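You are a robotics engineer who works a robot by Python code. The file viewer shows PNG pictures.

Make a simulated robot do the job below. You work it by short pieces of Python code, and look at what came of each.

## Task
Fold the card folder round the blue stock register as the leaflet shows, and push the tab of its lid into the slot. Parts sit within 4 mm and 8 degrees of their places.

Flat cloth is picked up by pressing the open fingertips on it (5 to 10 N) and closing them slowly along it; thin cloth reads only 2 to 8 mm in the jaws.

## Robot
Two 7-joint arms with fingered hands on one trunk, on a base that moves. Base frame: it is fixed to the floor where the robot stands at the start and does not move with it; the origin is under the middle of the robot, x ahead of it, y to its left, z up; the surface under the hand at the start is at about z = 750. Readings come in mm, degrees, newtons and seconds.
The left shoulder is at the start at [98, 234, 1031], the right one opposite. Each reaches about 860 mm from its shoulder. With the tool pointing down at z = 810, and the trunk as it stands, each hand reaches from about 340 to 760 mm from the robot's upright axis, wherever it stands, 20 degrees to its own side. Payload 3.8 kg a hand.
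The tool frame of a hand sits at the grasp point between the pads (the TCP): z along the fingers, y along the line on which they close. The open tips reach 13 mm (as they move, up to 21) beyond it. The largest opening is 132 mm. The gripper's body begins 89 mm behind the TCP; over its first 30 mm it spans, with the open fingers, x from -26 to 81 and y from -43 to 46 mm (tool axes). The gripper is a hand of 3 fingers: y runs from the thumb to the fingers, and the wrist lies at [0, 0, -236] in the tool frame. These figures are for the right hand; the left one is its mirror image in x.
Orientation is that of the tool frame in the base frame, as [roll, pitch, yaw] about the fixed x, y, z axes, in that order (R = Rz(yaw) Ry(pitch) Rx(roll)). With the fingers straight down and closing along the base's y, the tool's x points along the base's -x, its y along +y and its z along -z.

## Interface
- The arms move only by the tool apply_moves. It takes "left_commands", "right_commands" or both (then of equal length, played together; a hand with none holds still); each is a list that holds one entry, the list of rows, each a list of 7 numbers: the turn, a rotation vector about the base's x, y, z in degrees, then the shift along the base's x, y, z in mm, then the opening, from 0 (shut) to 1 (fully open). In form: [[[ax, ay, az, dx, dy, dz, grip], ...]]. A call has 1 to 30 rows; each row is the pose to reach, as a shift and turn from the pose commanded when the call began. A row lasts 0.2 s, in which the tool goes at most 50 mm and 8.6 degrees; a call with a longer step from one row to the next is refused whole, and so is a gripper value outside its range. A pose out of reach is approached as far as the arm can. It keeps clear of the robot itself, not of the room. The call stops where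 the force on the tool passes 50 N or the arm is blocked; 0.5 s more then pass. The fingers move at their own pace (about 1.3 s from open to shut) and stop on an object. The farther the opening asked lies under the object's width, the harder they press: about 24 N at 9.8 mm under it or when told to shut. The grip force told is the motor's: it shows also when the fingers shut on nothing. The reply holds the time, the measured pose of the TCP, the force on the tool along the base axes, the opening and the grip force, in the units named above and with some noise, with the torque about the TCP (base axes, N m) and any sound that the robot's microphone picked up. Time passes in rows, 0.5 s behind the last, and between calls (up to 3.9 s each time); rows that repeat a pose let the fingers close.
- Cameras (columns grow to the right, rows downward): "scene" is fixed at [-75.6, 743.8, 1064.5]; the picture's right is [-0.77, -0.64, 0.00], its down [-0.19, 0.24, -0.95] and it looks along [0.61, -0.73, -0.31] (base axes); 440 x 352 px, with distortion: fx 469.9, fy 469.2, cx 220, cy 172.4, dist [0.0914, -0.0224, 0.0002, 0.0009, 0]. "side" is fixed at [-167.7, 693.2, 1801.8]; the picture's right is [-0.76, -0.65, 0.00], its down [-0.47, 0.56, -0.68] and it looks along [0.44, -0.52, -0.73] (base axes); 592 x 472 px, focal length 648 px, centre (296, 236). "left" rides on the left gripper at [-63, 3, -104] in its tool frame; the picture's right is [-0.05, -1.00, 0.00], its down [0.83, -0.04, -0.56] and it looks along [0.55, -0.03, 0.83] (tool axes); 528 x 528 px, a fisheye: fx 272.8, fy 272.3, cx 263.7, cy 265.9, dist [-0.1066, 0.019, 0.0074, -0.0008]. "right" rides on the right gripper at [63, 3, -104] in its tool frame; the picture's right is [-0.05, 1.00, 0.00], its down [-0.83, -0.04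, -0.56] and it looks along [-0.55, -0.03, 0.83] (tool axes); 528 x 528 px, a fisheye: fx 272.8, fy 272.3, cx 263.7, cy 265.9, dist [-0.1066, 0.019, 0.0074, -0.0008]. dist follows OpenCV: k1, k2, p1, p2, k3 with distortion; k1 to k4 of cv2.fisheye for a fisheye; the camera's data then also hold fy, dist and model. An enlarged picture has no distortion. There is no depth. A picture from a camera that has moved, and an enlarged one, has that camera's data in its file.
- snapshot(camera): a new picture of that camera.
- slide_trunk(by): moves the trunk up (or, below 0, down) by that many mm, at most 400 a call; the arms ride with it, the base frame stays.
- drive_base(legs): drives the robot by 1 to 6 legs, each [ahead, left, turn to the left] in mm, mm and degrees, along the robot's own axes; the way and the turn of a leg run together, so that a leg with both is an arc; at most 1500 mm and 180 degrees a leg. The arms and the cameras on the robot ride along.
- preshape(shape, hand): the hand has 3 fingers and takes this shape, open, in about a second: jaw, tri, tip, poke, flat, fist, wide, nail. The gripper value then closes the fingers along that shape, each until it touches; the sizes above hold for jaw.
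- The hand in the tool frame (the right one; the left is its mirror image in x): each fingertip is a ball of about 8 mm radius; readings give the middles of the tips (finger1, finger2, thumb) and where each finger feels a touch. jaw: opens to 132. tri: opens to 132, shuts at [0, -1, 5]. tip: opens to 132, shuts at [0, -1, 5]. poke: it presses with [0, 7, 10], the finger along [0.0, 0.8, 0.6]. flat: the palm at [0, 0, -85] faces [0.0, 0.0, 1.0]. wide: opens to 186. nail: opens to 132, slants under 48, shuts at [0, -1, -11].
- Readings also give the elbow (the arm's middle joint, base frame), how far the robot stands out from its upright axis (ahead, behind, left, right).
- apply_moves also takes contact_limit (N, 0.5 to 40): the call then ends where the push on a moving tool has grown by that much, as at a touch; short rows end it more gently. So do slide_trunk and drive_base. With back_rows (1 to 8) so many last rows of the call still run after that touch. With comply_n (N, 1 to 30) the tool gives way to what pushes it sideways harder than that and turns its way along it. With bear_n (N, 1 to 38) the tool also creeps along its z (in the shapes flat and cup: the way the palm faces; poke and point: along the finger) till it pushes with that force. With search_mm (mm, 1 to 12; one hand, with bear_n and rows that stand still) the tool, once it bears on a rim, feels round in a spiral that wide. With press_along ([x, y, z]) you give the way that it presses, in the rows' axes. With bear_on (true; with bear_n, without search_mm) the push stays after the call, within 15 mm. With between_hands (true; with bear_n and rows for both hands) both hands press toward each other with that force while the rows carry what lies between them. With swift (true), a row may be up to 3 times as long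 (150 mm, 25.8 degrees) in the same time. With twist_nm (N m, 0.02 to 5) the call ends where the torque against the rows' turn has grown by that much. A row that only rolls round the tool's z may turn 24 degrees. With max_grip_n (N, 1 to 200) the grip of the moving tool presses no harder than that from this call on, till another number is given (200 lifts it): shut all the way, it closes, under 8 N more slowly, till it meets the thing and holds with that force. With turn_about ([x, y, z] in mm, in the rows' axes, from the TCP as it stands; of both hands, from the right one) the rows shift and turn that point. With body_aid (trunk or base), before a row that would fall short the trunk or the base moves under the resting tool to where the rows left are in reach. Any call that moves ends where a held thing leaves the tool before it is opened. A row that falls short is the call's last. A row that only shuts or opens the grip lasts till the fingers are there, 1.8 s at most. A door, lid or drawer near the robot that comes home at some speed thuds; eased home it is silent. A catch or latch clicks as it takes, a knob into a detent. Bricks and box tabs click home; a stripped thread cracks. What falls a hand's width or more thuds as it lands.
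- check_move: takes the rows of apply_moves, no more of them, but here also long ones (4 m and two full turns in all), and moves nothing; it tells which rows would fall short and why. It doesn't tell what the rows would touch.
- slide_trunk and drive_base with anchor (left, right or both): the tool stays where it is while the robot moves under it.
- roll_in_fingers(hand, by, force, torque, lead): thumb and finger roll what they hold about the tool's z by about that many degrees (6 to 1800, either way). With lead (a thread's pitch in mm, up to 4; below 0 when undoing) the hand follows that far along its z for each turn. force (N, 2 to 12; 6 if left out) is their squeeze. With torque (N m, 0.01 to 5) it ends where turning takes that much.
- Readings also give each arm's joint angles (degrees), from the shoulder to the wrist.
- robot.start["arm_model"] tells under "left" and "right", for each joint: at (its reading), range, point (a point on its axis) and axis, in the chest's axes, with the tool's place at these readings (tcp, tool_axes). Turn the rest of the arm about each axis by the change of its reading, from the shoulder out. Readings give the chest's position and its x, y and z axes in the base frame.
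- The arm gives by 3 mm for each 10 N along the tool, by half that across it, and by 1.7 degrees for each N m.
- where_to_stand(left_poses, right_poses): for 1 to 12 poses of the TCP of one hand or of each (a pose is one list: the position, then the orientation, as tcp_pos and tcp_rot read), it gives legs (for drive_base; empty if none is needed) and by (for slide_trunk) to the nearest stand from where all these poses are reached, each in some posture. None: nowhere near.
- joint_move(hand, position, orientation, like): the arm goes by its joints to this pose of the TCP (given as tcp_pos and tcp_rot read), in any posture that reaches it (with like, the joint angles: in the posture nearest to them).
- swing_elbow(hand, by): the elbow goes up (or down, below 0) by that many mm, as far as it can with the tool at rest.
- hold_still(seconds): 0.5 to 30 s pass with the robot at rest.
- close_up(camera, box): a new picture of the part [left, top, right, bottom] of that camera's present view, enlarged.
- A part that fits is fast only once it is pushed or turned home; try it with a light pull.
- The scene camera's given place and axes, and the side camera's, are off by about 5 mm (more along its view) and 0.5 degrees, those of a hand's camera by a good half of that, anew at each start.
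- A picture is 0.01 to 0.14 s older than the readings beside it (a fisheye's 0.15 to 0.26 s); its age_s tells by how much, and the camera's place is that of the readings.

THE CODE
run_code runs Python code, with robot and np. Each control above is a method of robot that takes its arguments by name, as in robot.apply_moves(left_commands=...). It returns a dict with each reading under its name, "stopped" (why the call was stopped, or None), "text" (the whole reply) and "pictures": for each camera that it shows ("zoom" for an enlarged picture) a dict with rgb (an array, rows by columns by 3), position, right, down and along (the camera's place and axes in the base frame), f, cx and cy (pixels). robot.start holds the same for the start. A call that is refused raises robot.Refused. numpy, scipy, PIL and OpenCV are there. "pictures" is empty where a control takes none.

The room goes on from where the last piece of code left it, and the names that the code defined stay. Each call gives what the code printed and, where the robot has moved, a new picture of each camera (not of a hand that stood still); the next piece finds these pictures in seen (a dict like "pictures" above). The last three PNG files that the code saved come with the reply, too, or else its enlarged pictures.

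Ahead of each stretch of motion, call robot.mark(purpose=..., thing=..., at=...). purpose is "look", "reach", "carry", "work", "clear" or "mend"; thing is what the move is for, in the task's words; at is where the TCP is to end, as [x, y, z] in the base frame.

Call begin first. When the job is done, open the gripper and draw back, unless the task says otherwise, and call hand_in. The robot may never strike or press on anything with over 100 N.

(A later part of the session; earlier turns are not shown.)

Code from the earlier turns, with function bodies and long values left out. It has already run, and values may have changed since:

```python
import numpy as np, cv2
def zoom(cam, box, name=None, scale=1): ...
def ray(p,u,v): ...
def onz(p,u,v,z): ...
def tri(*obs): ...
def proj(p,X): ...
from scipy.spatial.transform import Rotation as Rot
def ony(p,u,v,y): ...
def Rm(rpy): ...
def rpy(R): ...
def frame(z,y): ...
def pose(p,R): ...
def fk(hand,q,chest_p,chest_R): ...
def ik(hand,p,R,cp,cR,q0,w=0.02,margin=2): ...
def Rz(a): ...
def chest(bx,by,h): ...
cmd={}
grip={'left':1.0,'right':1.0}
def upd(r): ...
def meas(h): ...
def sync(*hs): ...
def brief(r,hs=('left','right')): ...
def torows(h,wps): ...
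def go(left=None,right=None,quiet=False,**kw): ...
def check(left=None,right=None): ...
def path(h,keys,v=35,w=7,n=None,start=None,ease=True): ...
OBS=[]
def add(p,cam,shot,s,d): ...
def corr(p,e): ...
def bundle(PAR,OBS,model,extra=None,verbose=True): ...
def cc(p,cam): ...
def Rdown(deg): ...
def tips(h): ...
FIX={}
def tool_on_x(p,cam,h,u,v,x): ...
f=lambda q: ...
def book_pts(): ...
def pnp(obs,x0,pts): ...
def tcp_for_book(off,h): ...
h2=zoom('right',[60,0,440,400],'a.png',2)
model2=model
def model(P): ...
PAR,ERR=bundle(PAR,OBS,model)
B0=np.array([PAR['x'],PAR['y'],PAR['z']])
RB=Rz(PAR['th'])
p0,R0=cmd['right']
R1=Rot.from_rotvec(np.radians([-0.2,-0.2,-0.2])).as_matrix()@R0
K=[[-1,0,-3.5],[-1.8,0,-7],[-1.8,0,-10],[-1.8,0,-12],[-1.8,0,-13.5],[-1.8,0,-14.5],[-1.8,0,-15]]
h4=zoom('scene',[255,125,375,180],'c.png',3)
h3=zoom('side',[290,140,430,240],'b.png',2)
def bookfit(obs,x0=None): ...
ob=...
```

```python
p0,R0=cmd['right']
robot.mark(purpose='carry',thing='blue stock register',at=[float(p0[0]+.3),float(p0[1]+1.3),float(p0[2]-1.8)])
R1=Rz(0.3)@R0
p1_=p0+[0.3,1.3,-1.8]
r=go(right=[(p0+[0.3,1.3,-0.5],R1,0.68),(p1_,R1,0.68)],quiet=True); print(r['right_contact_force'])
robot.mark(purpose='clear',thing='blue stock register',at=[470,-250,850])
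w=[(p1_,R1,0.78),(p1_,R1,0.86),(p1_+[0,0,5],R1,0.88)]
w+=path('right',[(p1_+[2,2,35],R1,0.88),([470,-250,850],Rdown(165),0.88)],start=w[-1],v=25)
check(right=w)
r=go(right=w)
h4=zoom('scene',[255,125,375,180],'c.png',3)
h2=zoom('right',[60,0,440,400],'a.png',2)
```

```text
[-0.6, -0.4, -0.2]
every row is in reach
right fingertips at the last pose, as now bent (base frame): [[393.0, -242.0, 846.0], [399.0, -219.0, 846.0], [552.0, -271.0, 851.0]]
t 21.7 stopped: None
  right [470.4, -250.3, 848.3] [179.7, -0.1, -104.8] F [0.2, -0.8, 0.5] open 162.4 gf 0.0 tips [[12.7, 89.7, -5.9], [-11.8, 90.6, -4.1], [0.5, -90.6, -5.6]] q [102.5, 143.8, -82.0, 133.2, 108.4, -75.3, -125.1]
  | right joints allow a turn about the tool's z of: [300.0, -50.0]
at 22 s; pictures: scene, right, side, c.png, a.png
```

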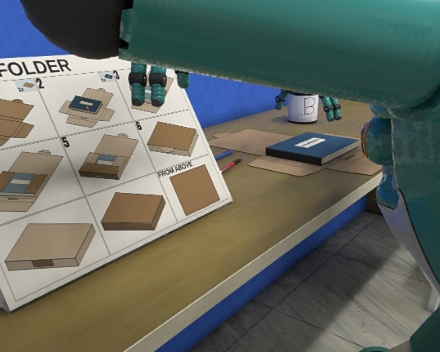

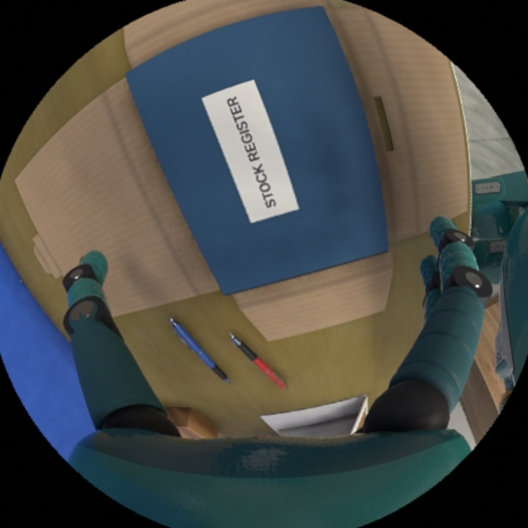

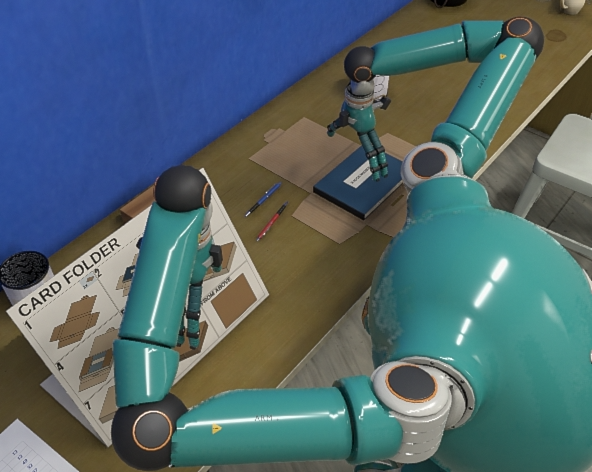

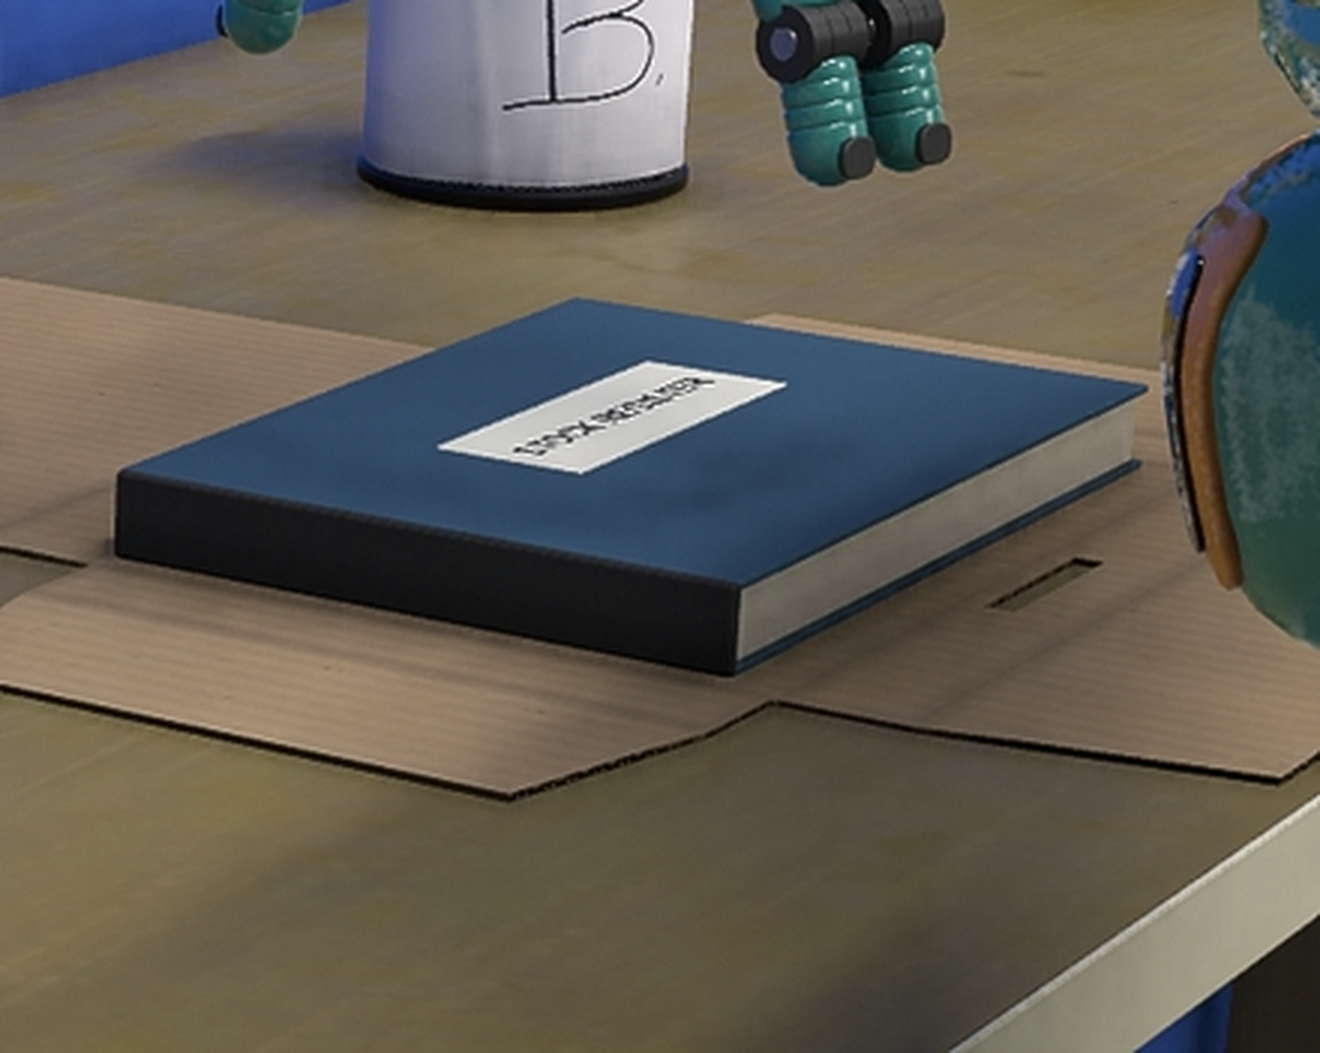

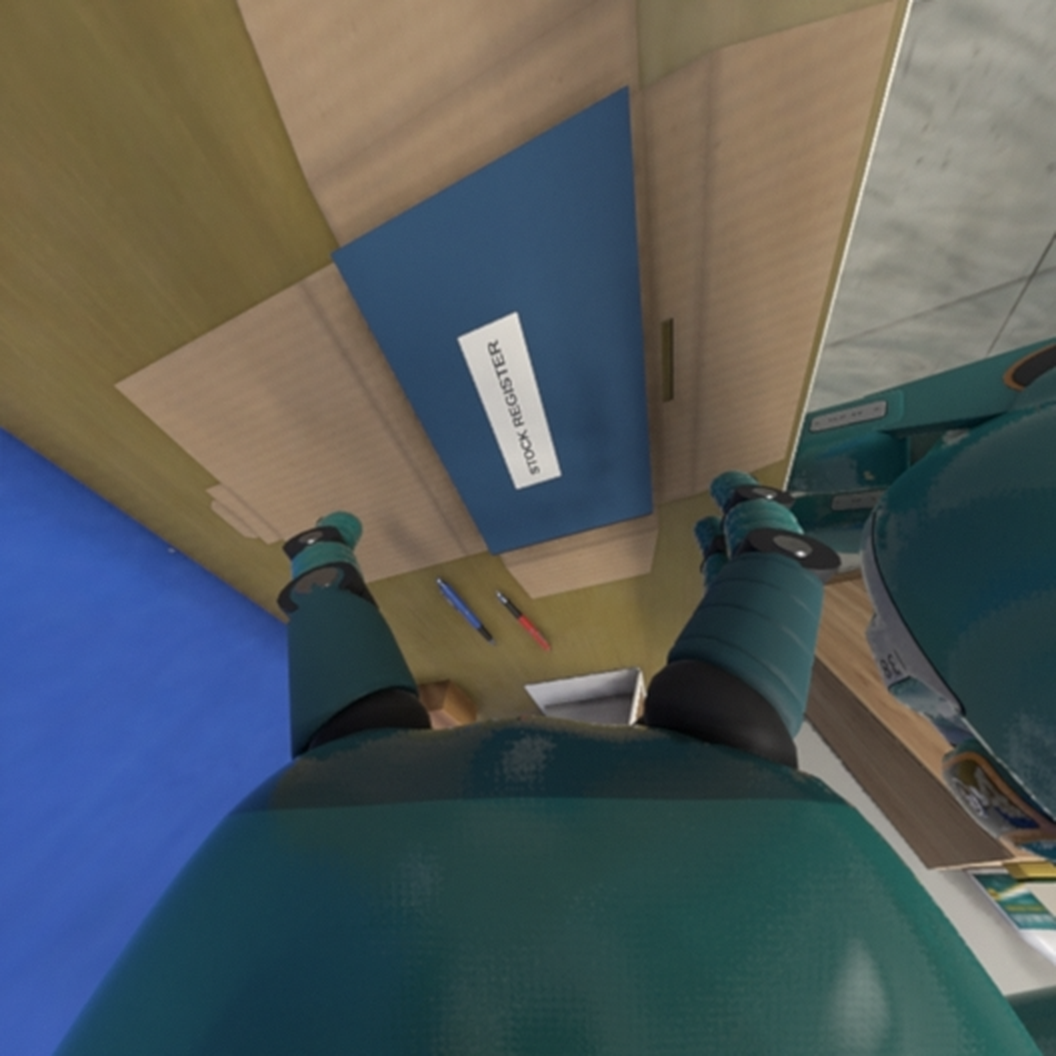

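```python
ob=[(cc(h4,'scene'),k,np.array(uv)/3) for k,uv in dict(K_bl=(118,471),K_fl=(740,586),K_fr=(1149,386),K_br=(577,298),B_bl=(114,555),B_fl=(736,676),Lb_bl=(437,447),Lb_fl=(583,473),Lb_fr=(789,384),Lb_br=(651,362)).items()]
ob+=[(cc(h2,'right'),k,np.array(uv)/2) for k,uv in dict(K_br=(331,256),K_fr=(628,86),K_fl=(652,513),K_bl=(493,555)).items()]
print(bookfit(ob))
robot.mark(purpose='reach',thing='side flaps of the card folder',at=[456,-470,790])
r=upd(robot.drive_base(legs=[[-146.4,-303.5,-26.7]])); print(r['text'])
r=upd(robot.preshape(shape='nail',hand='right'))
r=upd(robot.preshape(shape='nail',hand='left')); sync(); brief(r); grip.update(left=1.0,right=1.0)
```

```text
(array([ 4.2,  0.4, 20.3]), array([-0.1, -0. , -0.1]), np.float64(0.6955732861270584))
clock: 24.8
left_tcp_pos: [373.1, -189.0, 986.0]
left_tcp_rot: [179.9, 0.0, -179.4]
left_contact_force: [0.7, -0.4, -0.1]
left_ft_torque: [-0.01, 0.0, -0.03]
left_opening: 131.8
left_grip_force: 0.0
left_shape: jaw
left_fingertips: [[-12.2, 73.5, 5.0], [11.3, 74.1, 5.3], [0.7, -74.5, 3.5]]
left_joint angles: [120.5, 53.9, -47.2, 109.1, -71.7, 115.3, -1.8]
left_elbow: [334.0, 78.1, 1088.2]
right_tcp_pos: [220.7, -756.4, 847.2]
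right_tcp_rot: [179.8, 0.0, -131.9]
right_contact_force: [0.1, 0.0, -1.3]
right_ft_torque: [0.02, -0.03, 0.0]
right_opening: 162.4
right_grip_force: 0.1
right_shape: wide
right_fingertips: [[12.7, 89.7, -5.9], [-11.8, 90.6, -4.1], [0.5, -90.6, -5.6]]
right_joint angles: [102.5, 143.7, -82.0, 133.0, 108.4, -75.1, -125.3]
right_elbow: [-66.9, -792.5, 1150.2]
trunk travel left (down, up): [-325.0, 157.0]
robot x, y, heading: [-56.2, -281.0, 0.6]
stands out: [517.0, 283.0, 425.0, 580.0]
chest position: [-4.6, -283.3, 1025.9]
chest axes: [[0.8576, 0.0095, -0.5142], [-0.0107, 0.9999, 0.0007], [0.5142, 0.0049, 0.8577]]
t 26.6 stopped: None
  left [372.9, -187.9, 986.3] [-180.0, 0.0, -179.4] F [-1.1, -0.1, -0.3] open 131.8 gf 0.1 tips [[-12.2, 73.5, 5.0], [11.3, 74.1, 5.3], [0.7, -74.5, 3.5]] q [120.5, 53.9, -47.2, 109.1, -71.7, 115.2, -1.9]
  right [220.6, -754.6, 850.6] [179.8, -0.1, -131.9] F [0.2, -0.1, -0.2] open 131.9 gf 0.1 tips [[11.7, 74.1, 4.3], [-11.7, 74.5, 4.7], [-0.1, -74.9, 4.3]] q [102.5, 143.7, -82.0, 133.1, 108.4, -75.2, -125.3]
at 27 s; pictures: scene, right, left, side
```

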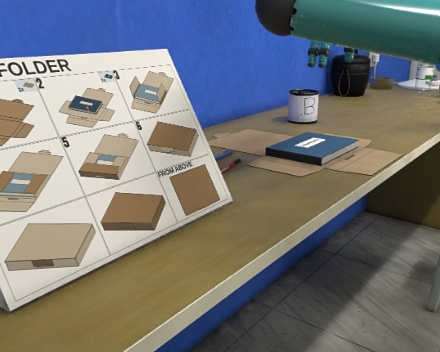

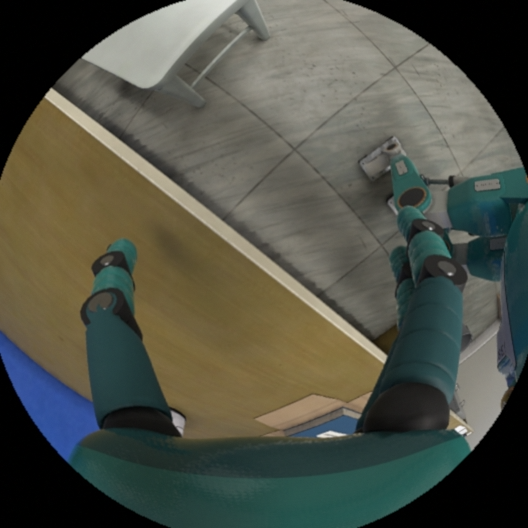

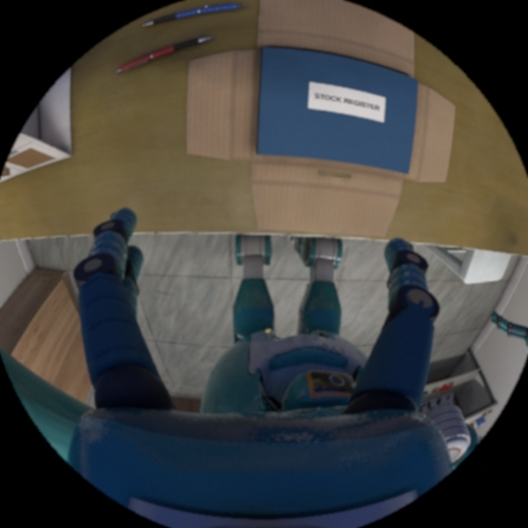

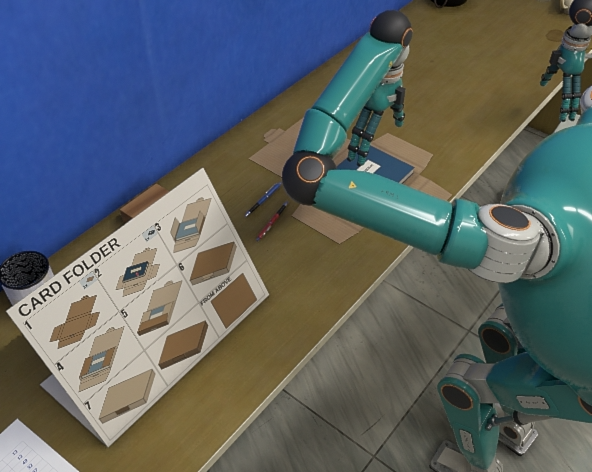

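```python
def Bp(x,y,z): return B0+RB@np.array([x,y,z],float)
def toB(p): return (np.array(p)-B0)@RB
def Rx(a): return Rot.from_euler('x',a,degrees=True).as_matrix()
def Ry(a): return Rot.from_euler('y',a,degrees=True).as_matrix()
def Rside(lean): # tool y along +y of the blank; lean>0: fingers point toward +y
    return RB@Rx(lean)@Rdown(90)
wr=path('right',[([380,-570,840],Rside(10)@Rz(-20),0.5),(Bp(35,-182,40),Rside(18),0.3)],n=15)
wl=path('left',[(Bp(-40,160,120),Rside(-12),0.5),(Bp(-15,182,40),Rside(-18),0.3)],n=15)
c=check(left=wl,right=wr)
robot.mark(purpose='reach',thing='side flaps of the card folder',at=[float(v) for v in wr[-1][0]])
r=go(left=wl,right=wr)
n1=zoom('scene',[235,105,335,185],'a.png',3)
n2=zoom('right',[150,130,380,360],'b.png',2)
n3=zoom('left',[150,130,380,360],'c.png',2)
```

```text
every row is in reach
left fingertips at the last pose, as now bent (base frame): [[444.0, -30.0, 764.0], [420.0, -31.0, 764.0], [435.0, -172.0, 811.0]]
right fingertips at the last pose, as now bent (base frame): [[477.0, -392.0, 808.0], [501.0, -391.0, 808.0], [492.0, -533.0, 763.0]]
t 30.1 stopped: None
  left [432.4, -100.2, 790.2] [-162.1, 0.0, -178.7] F [0.3, -0.1, 0.7] open 40.1 gf 0.0 tips [[-11.5, 28.0, -11.0], [12.9, 28.0, -11.3], [0.4, -29.2, -12.5]] q [93.8, 77.9, -58.4, 112.9, -80.8, 74.8, -33.0]
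  right [491.4, -462.5, 790.6] [162.0, 0.0, -178.7] F [-0.1, -0.2, 0.1] open 39.2 gf 0.0 tips [[11.7, 27.1, -10.5], [-11.2, 26.8, -10.7], [0.0, -28.8, -11.2]] q [105.7, 74.9, -73.1, 99.2, 105.5, -71.5, -44.5]
  | left joints allow a turn about the tool's z of: [140.0, -200.0]
  | right joints allow a turn about the tool's z of: [220.0, -130.0]
at 30 s; pictures: scene, right, left, side, a.png, b.png, c.png
```

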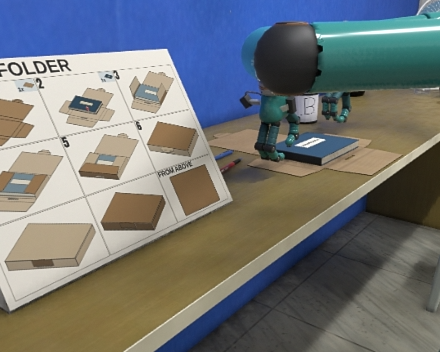

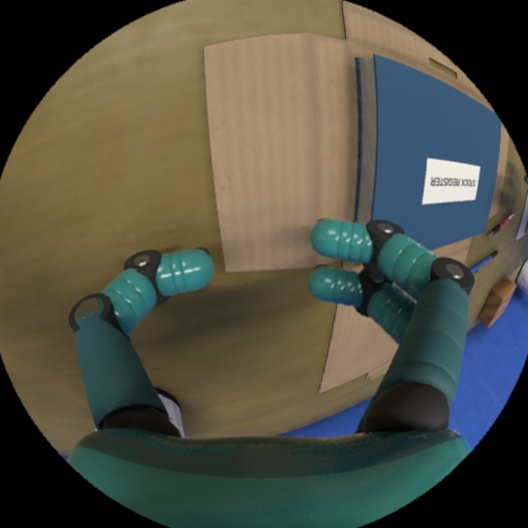

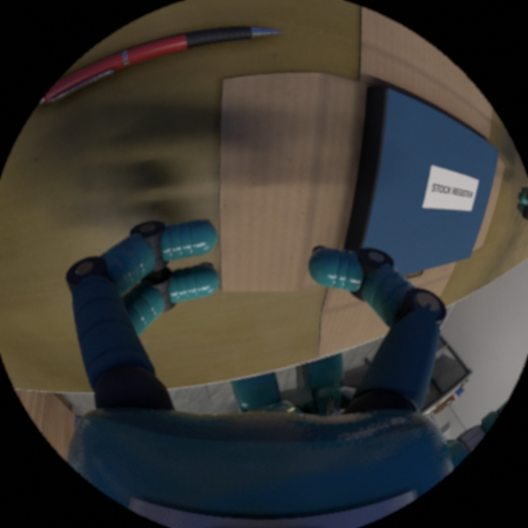

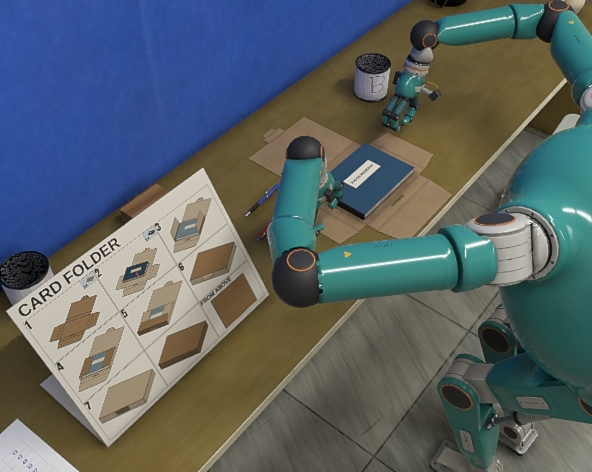

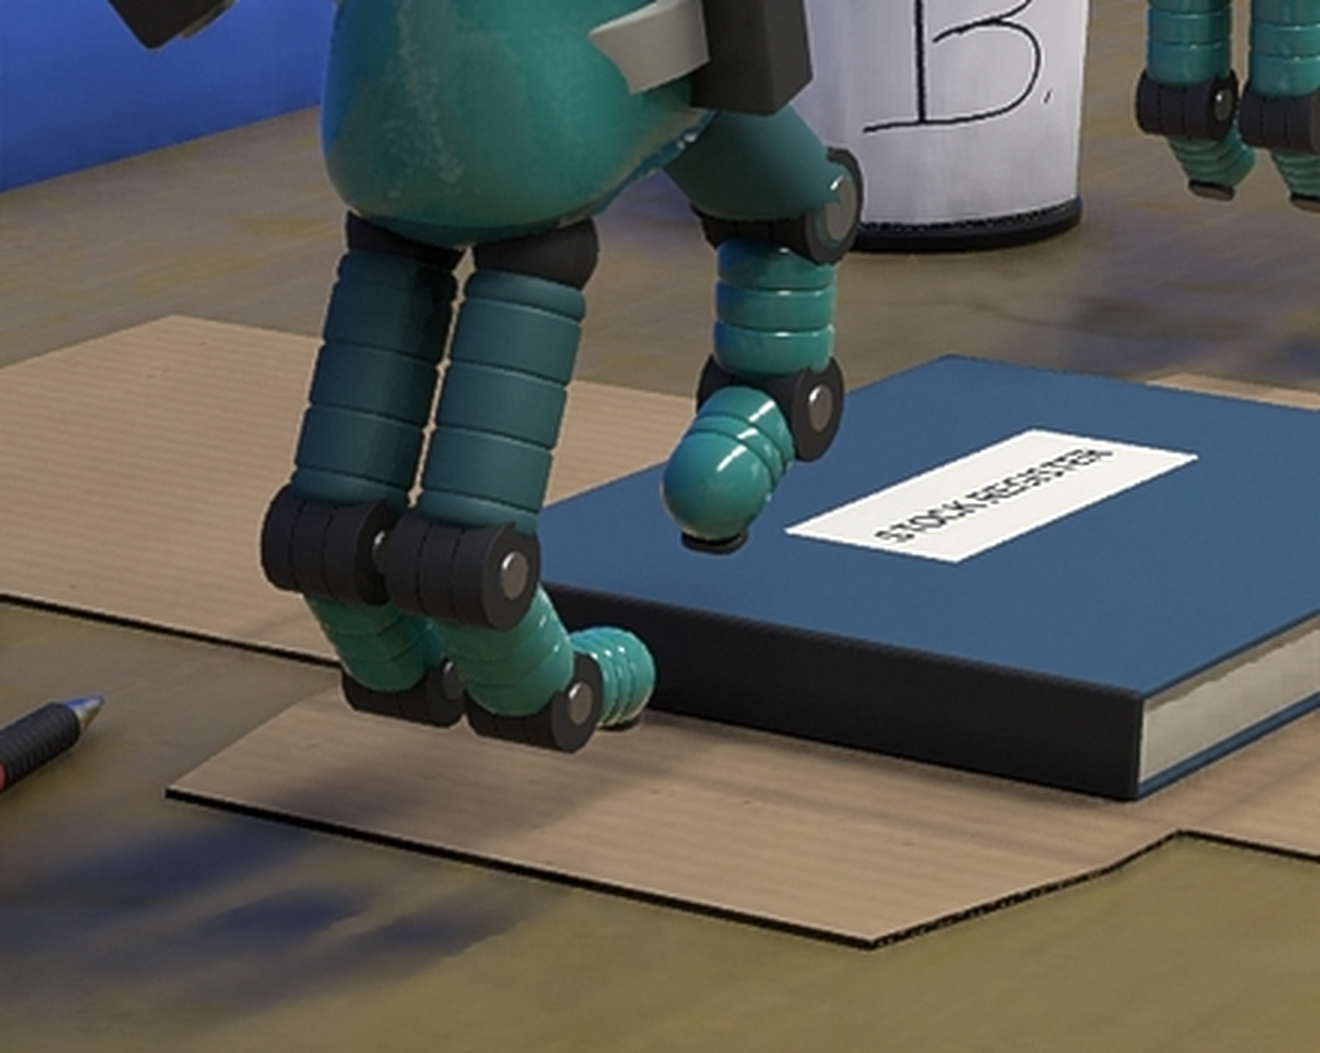

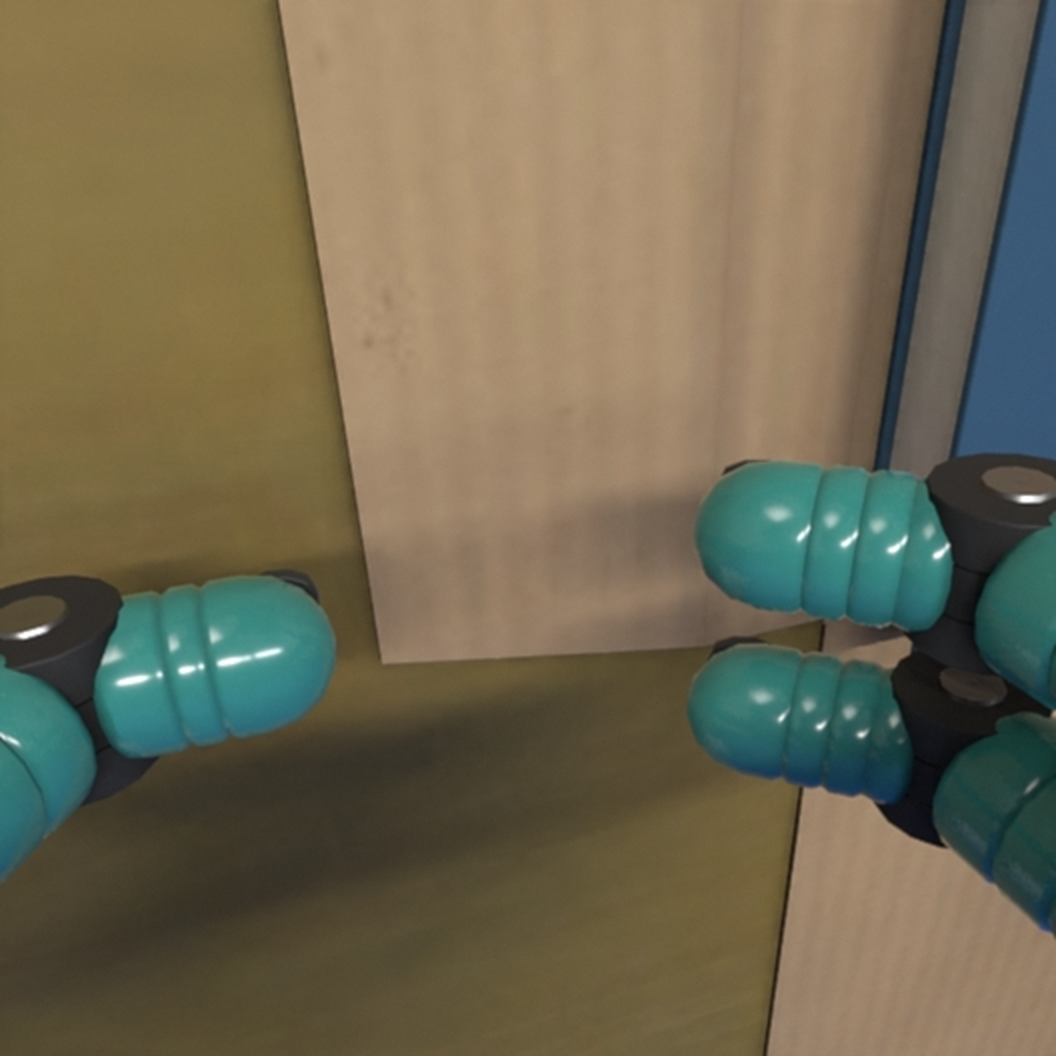

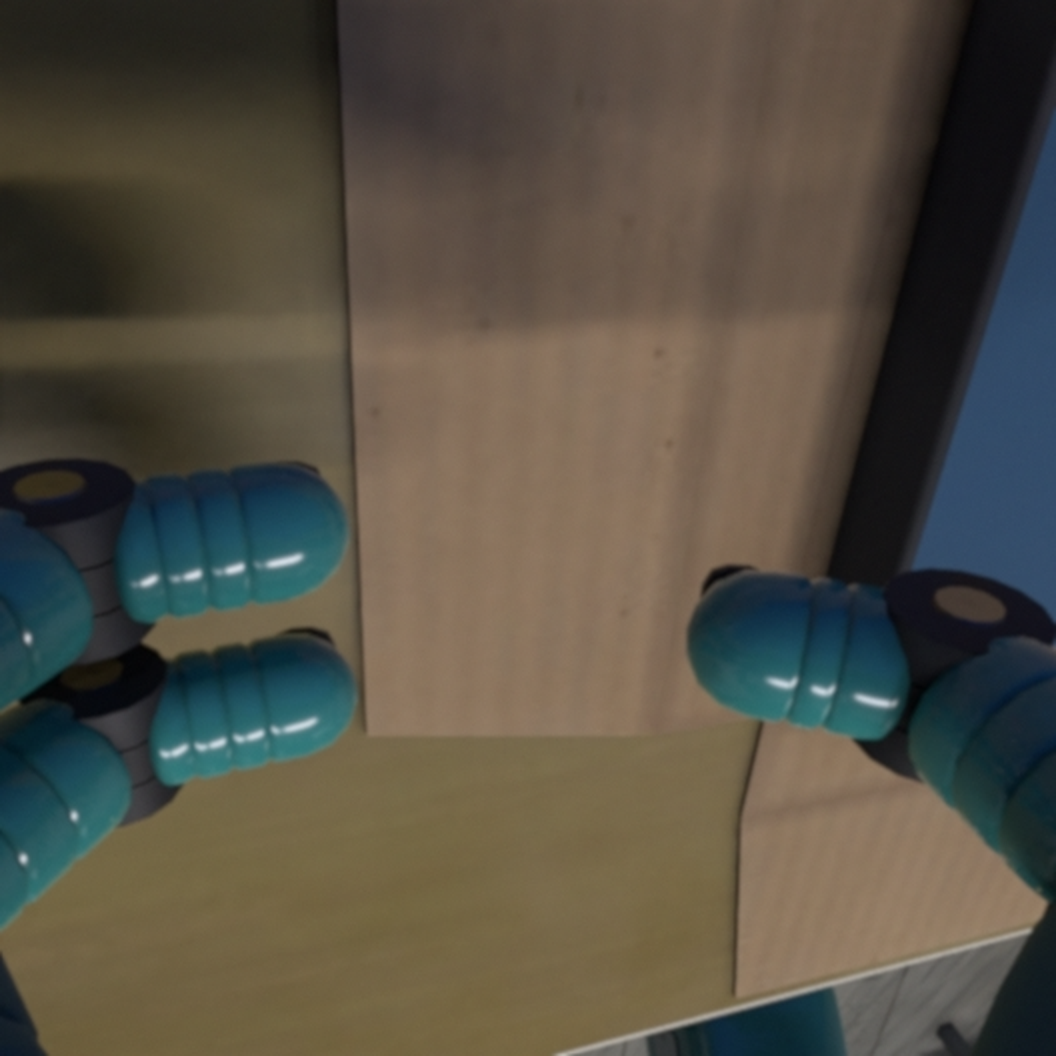

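```python
n4=zoom('right',[170,0,400,130],'a.png',2)
n5=zoom('left',[190,30,420,160],'b.png',2)
TR=tips('right'); TL=tips('left')
for nm,t in zip(('f1','f2','th'),TR): FIX['t4r_'+nm]=t
for nm,t in zip(('f1','f2','th'),TL): FIX['t4l_'+nm]=t
for nm,t in zip(('f1','f2','th'),TR): print('R',nm,proj(cc(n2,'right'),t)*2)
for nm,t in zip(('f1','f2','th'),TL): print('L',nm,proj(cc(n3,'left'),t)*2, proj(cc(n1,'scene'),t)*3)
W=model(PAR)
print(proj(cc(n2,'right'),W['R_b'])*2, proj(cc(n3,'left'),W['L_f'])*2, proj(cc(n3,'left'),W['F_l'])*2)
```

```text
R f1 [791.2 542.9]
R f2 [769.8 714.7]
R th [287.4 657.4]
L f1 [307.3 525.5] [484.8 651.7]
L f2 [318.9 698. ] [614.3 675.2]
L th [786.2 642.5] [721.3 484. ]
[388.5 671.8] [381.8 728.9] [743.7 993.8]
at 30 s; pictures: a.png, b.png
```

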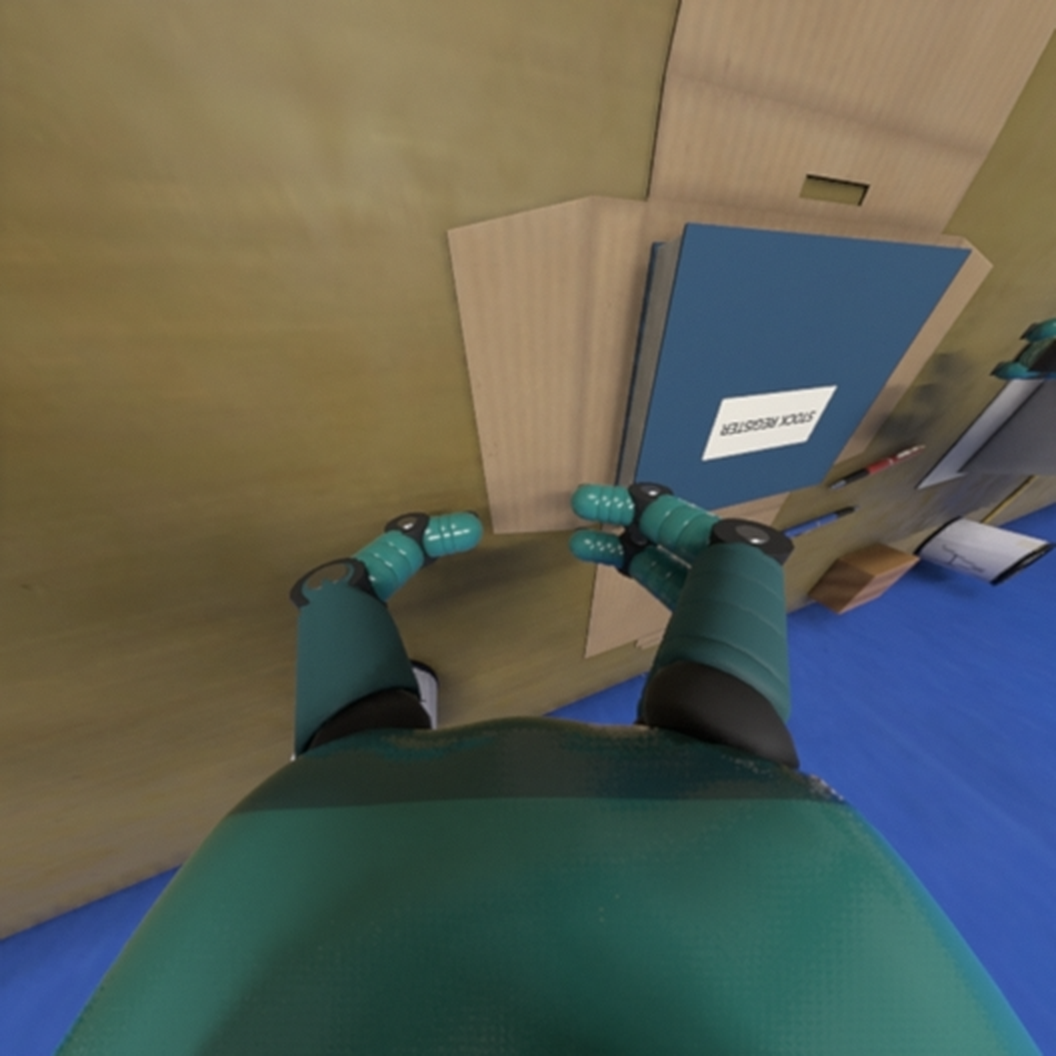

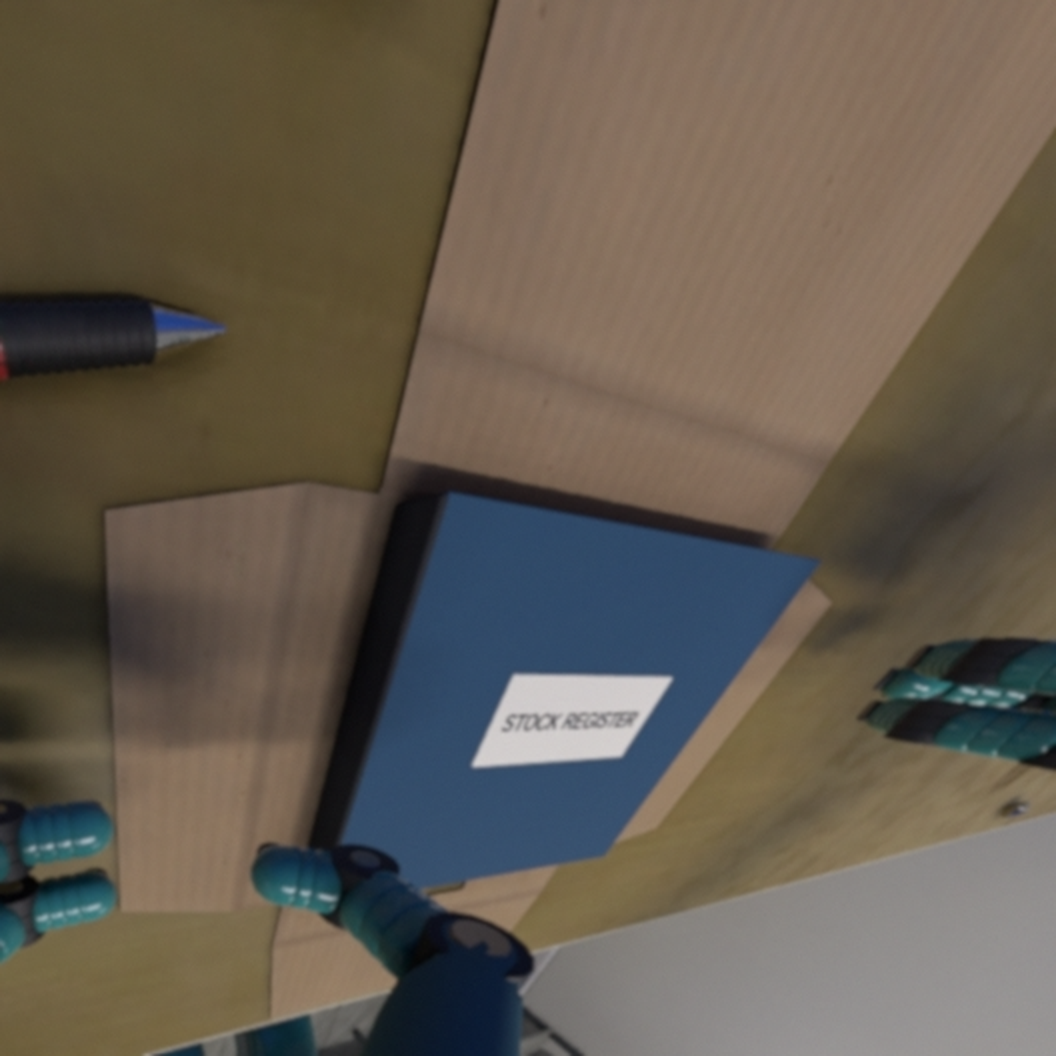

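```python
add(n2,'right','r4',2,dict(t4r_f1=(770,536),t4r_f2=(751,707),t4r_th=(257,654),R_b=(382,663)))
add(n4,'right','r4',2,dict(R_f=(448,231),b_fr=(648,200),so_r=(807,174),so_l=(870,184),si_l=(861,206),si_r=(801,196),D_r=(585,657),L_f=(993,266),N_K_fr=(686,223),N_K_fl=(972,251),N_Lb_fr=(722,399),N_Lb_fl=(838,385),N_Lb_br=(702,461)))
add(n3,'left','l4',2,dict(t4l_f1=(277,533),t4l_f2=(297,698),t4l_th=(761,645),L_f=(368,736),F_l=(736,996)))
add(n5,'left','l4',2,dict(L_b=(106,511),b_bl=(381,492),R_b=(832,603),N_K_bl=(449,492),N_K_br=(821,562),N_K_fr=(607,855),N_Lb_bl=(512,674),N_Lb_br=(674,677),N_Lb_fr=(622,757),N_Lb_fl=(471,768)))
add(n1,'scene','c',3,dict(t4l_th=(712,490),N_K_fl=(1143,695),N_K_br=(951,354),N_Lb_bl=(783,531),N_Lb_fl=(959,562),N_Lb_fr=(1199,456),N_Lb_br=(1035,429),L_b=(166,788),L_f=(873,938)))
PAR.update(nx=457,ny=-281.5,nth=1.3)
model3=model
def model(P):
    W=model3(P); R=Rz(P['nth']); o=np.array([P['nx'],P['ny'],P['z']+P['kh']])
    for t,m in ((-1,'f'),(1,'b')):
        for s,n in ((1,'l'),(-1,'r')):
            W['N_K_'+m+n]=o+R@[t*P['ka'],s*P['kb'],0]
            W['N_Lb_'+m+n]=o+R@[P['lx']+t*P['la'],P['ly']+s*P['lb'],0.2]
    return W
PAR,ERR=bundle(PAR,OBS,model)
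B0=np.array([PAR['x'],PAR['y'],PAR['z']]); RB=Rz(PAR['th'])
print('book',toB([PAR['nx'],PAR['ny'],PAR['z']]))
print('R f1 j3',tool_on_x(n2,'right','right',1019/2,484/2,22),'R th j3',tool_on_x(n2,'right','right',30/2,618/2,11))
print('R f1 j2',tool_on_x(n4,'right','right',757/2,534/2,22.5),'R th j2',tool_on_x(n4,'right','right',329/2,579/2,11.5))
print('L f1 j3',tool_on_x(n3,'left','left',49/2,485/2,-22),'L th j3',tool_on_x(n3,'left','left',970/2,604/2,-11))
def scene_on_x(p,h,u,v,x): return tool_on_x(p,'scene',h,u,v,x)
for nm,uv,x in [('f2 j2',(514,574),23),('f2 j3',(581,704),22.5),('f2 j3 bottom',(572,752),21),('f2 nail',(625,728),14),('th j3',(819,408),11),('th j2',(841,199),11.5),('th nail edge',(713,551),0),('f2 base',(535,245),12),('th base',(715,130),0)]:
    print(nm,scene_on_x(n1,'left',uv[0]/3,uv[1]/3,x))
print([toB(t) for t in TR],[toB(t) for t in TL])
```

```text
{'x': (451.4, 0.2), 'y': (-281.0, 0.2), 'th': (1.2, 0.0), 'z': (752.5, 0.3), 'a': (81.2, 0.2), 'b': (110.5, 0.2), 'sw': (27.2, 0.3), 'sf': (58.2, 0.3), 'se': (68.4, 0.1), 'fw': (31.0, 0.4), 'ff': (67.9, 0.4), 'fe': (98.1, 0.3), 'dw': (32.6, 1.2), 'dl': (166.0, 1.2), 'de': (110.1, 0.4), 't1': (19.9, 0.3), 'tw': (32.1, 0.1), 'g1': (14.0, 0.4), 'gw': (21.9, 0.2), 'ge': (17.0, 0.2), 's0': (6.1, 0.2), 's1': (12.9, 0.3), 'sl': (23.8, 0.2), 'kx': (748.8, 0.3), 'ky': (125.2, 0.3), 'kth': (1.7, 0.1), 'kz': (814.2, 0.4), 'ka': (73.7, 0.1), 'kb': (104.2, 0.2), 'kh': (19.6, 0.2), 'lx': (10.2, 0.2), 'la': (18.1, 0.1), 'lb': (50.0, 0.2), 'ly': (-3.4, 0.2), 'mx': (458.7, 0.3), 'my': (-281.1, 0.4), 'mz': (784.0, 0.4), 'mrx': (0.3, 0.1), 'mry': (0.3, 0.1), 'mrz': (1.4, 0.1), 'nx': (456.6, 0.3), 'ny': (-282.2, 0.4), 'nth': (1.1, 0.1)}
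right [0.54, 2.02, -0.84, 0.08, -0.18, -0.03]
left [-0.64, 1.24, -6.66, -0.07, 0.02, 0.05]
side [-2.4, -1.52, -13.67, -0.25, -0.12, -0.15]
scene [4.02, 0.85, -6.97, -0.12, 0.21, 0.3]
rms 0.9827624814626134 [('c', 'b_br', [-3.2, 0.2]), ('r2', 'K_fr_t', [3.1, -2.6]), ('r2', 't2_th', [0.3, 2.9]), ('r2', 't2_f1', [-0.1, -3.0]), ('r2', 't2_f2', [-7.3, 2.5]), ('r3', 'L_f', [-2.9, 1.8]), ('r4', 't4r_th', [2.9, -0.9]), ('c', 't4l_th', [2.8, -1.0])]
book [ 5.2 -1.3  0. ]
R f1 j3 [ 22.   45.2 -20.8] R th j3 [ 11.  -50.8 -18.9]
R f1 j2 [ 22.5  60.7 -51.4] R th j2 [ 11.5 -61.4 -51.3]
L f1 j3 [-22.   47.6 -24.6] L th j3 [-11.  -46.9 -20.3]
f2 j2 [ 23.   64.6 -53.9]
f2 j3 [ 22.5  51.5 -22.6]
f2 j3 bottom [ 21.   53.7 -14.8]
f2 nail [14.  28.1 -2.3]
th j3 [ 11.  -45.9 -20.2]
th j2 [ 11.5 -59.7 -52.4]
th nail edge [  0.  -25.3  -2.2]
f2 base [ 12.   30.4 -90.9]
th base [  0.  -42.5 -72.3]
[array([  24.5, -159.8,   56.4]), array([  47.4, -160.1,   56.5]), array([  36.3, -213.1,   39.8])] [array([ -3.9, 211.2,  39.5]), array([-28.3, 211.3,  39.8]), array([-15.7, 157.2,  58.6])]
at 30 s; pictures: none, as the robot has not moved
```

```python
TIP={'right':np.array([0,-28.9,-11.7]),'left':np.array([0,27.8,-11.0])}
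def at_tip(h,b,R,t=None): return Bp(*b)-R@(TIP[h] if t is None else np.array(t))
def keysR(lst,g=0.3): return [(at_tip('right',(35,-y,z),Rside(l)),Rside(l),g) for y,z,l in lst]
def keysL(lst,g=0.3): return [(at_tip('left',(-15,y,z),Rside(-l)),Rside(-l),g) for y,z,l in lst]
K=[(210,31,13),(207.5,21,9),(206,14,7),(206,10.5,7),(206,8.5,7),(206,8.5,7),(206,8.5,7)]
robot.mark(purpose='reach',thing='side flaps of the card folder',at=[float(v) for v in keysR(K)[-1][0]])
r=go(left=keysL(K),right=keysR(K))
print([toB(t) for t in tips('right')],[toB(t) for t in tips('left')])
n1=zoom('scene',[245,135,305,180],'a.png',2)
n2=zoom('right',[130,200,270,340],'b.png',2)
n3=zoom('left',[130,200,270,340],'c.png',2)
```

```text
t 31.7 stopped: None
  left [434.0, -102.3, 752.3] [-172.9, -0.1, -178.6] F [0.2, -0.4, 0.7] open 40.1 gf 0.1 tips [[-11.5, 28.0, -11.0], [12.9, 28.0, -11.3], [0.4, -29.2, -12.5]] q [96.3, 70.6, -64.1, 112.1, -90.8, 81.4, -25.7]
  right [490.4, -455.9, 750.7] [172.9, 0.2, -178.5] F [0.2, -0.3, 0.4] open 39.1 gf 0.1 tips [[12.0, 28.3, -10.5], [-11.2, 26.8, -10.7], [0.0, -28.8, -11.2]] q [107.4, 68.0, -77.9, 99.4, 94.8, -75.3, -35.7]
  | left joints allow a turn about the tool's z of: [140.0, -190.0]
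  | right joints allow a turn about the tool's z of: [210.0, -130.0]
[array([  23.1, -148.9,   12.1]), array([  46.4, -150.3,   12.1]), array([  35.5, -205.6,    5.7])] [array([ -2.4, 208.2,   7.2]), array([-26.8, 208.2,   7.6]), array([-14. , 151.6,  15.8])]
at 32 s; pictures: scene, right, left, side, a.png, b.png, c.png
```

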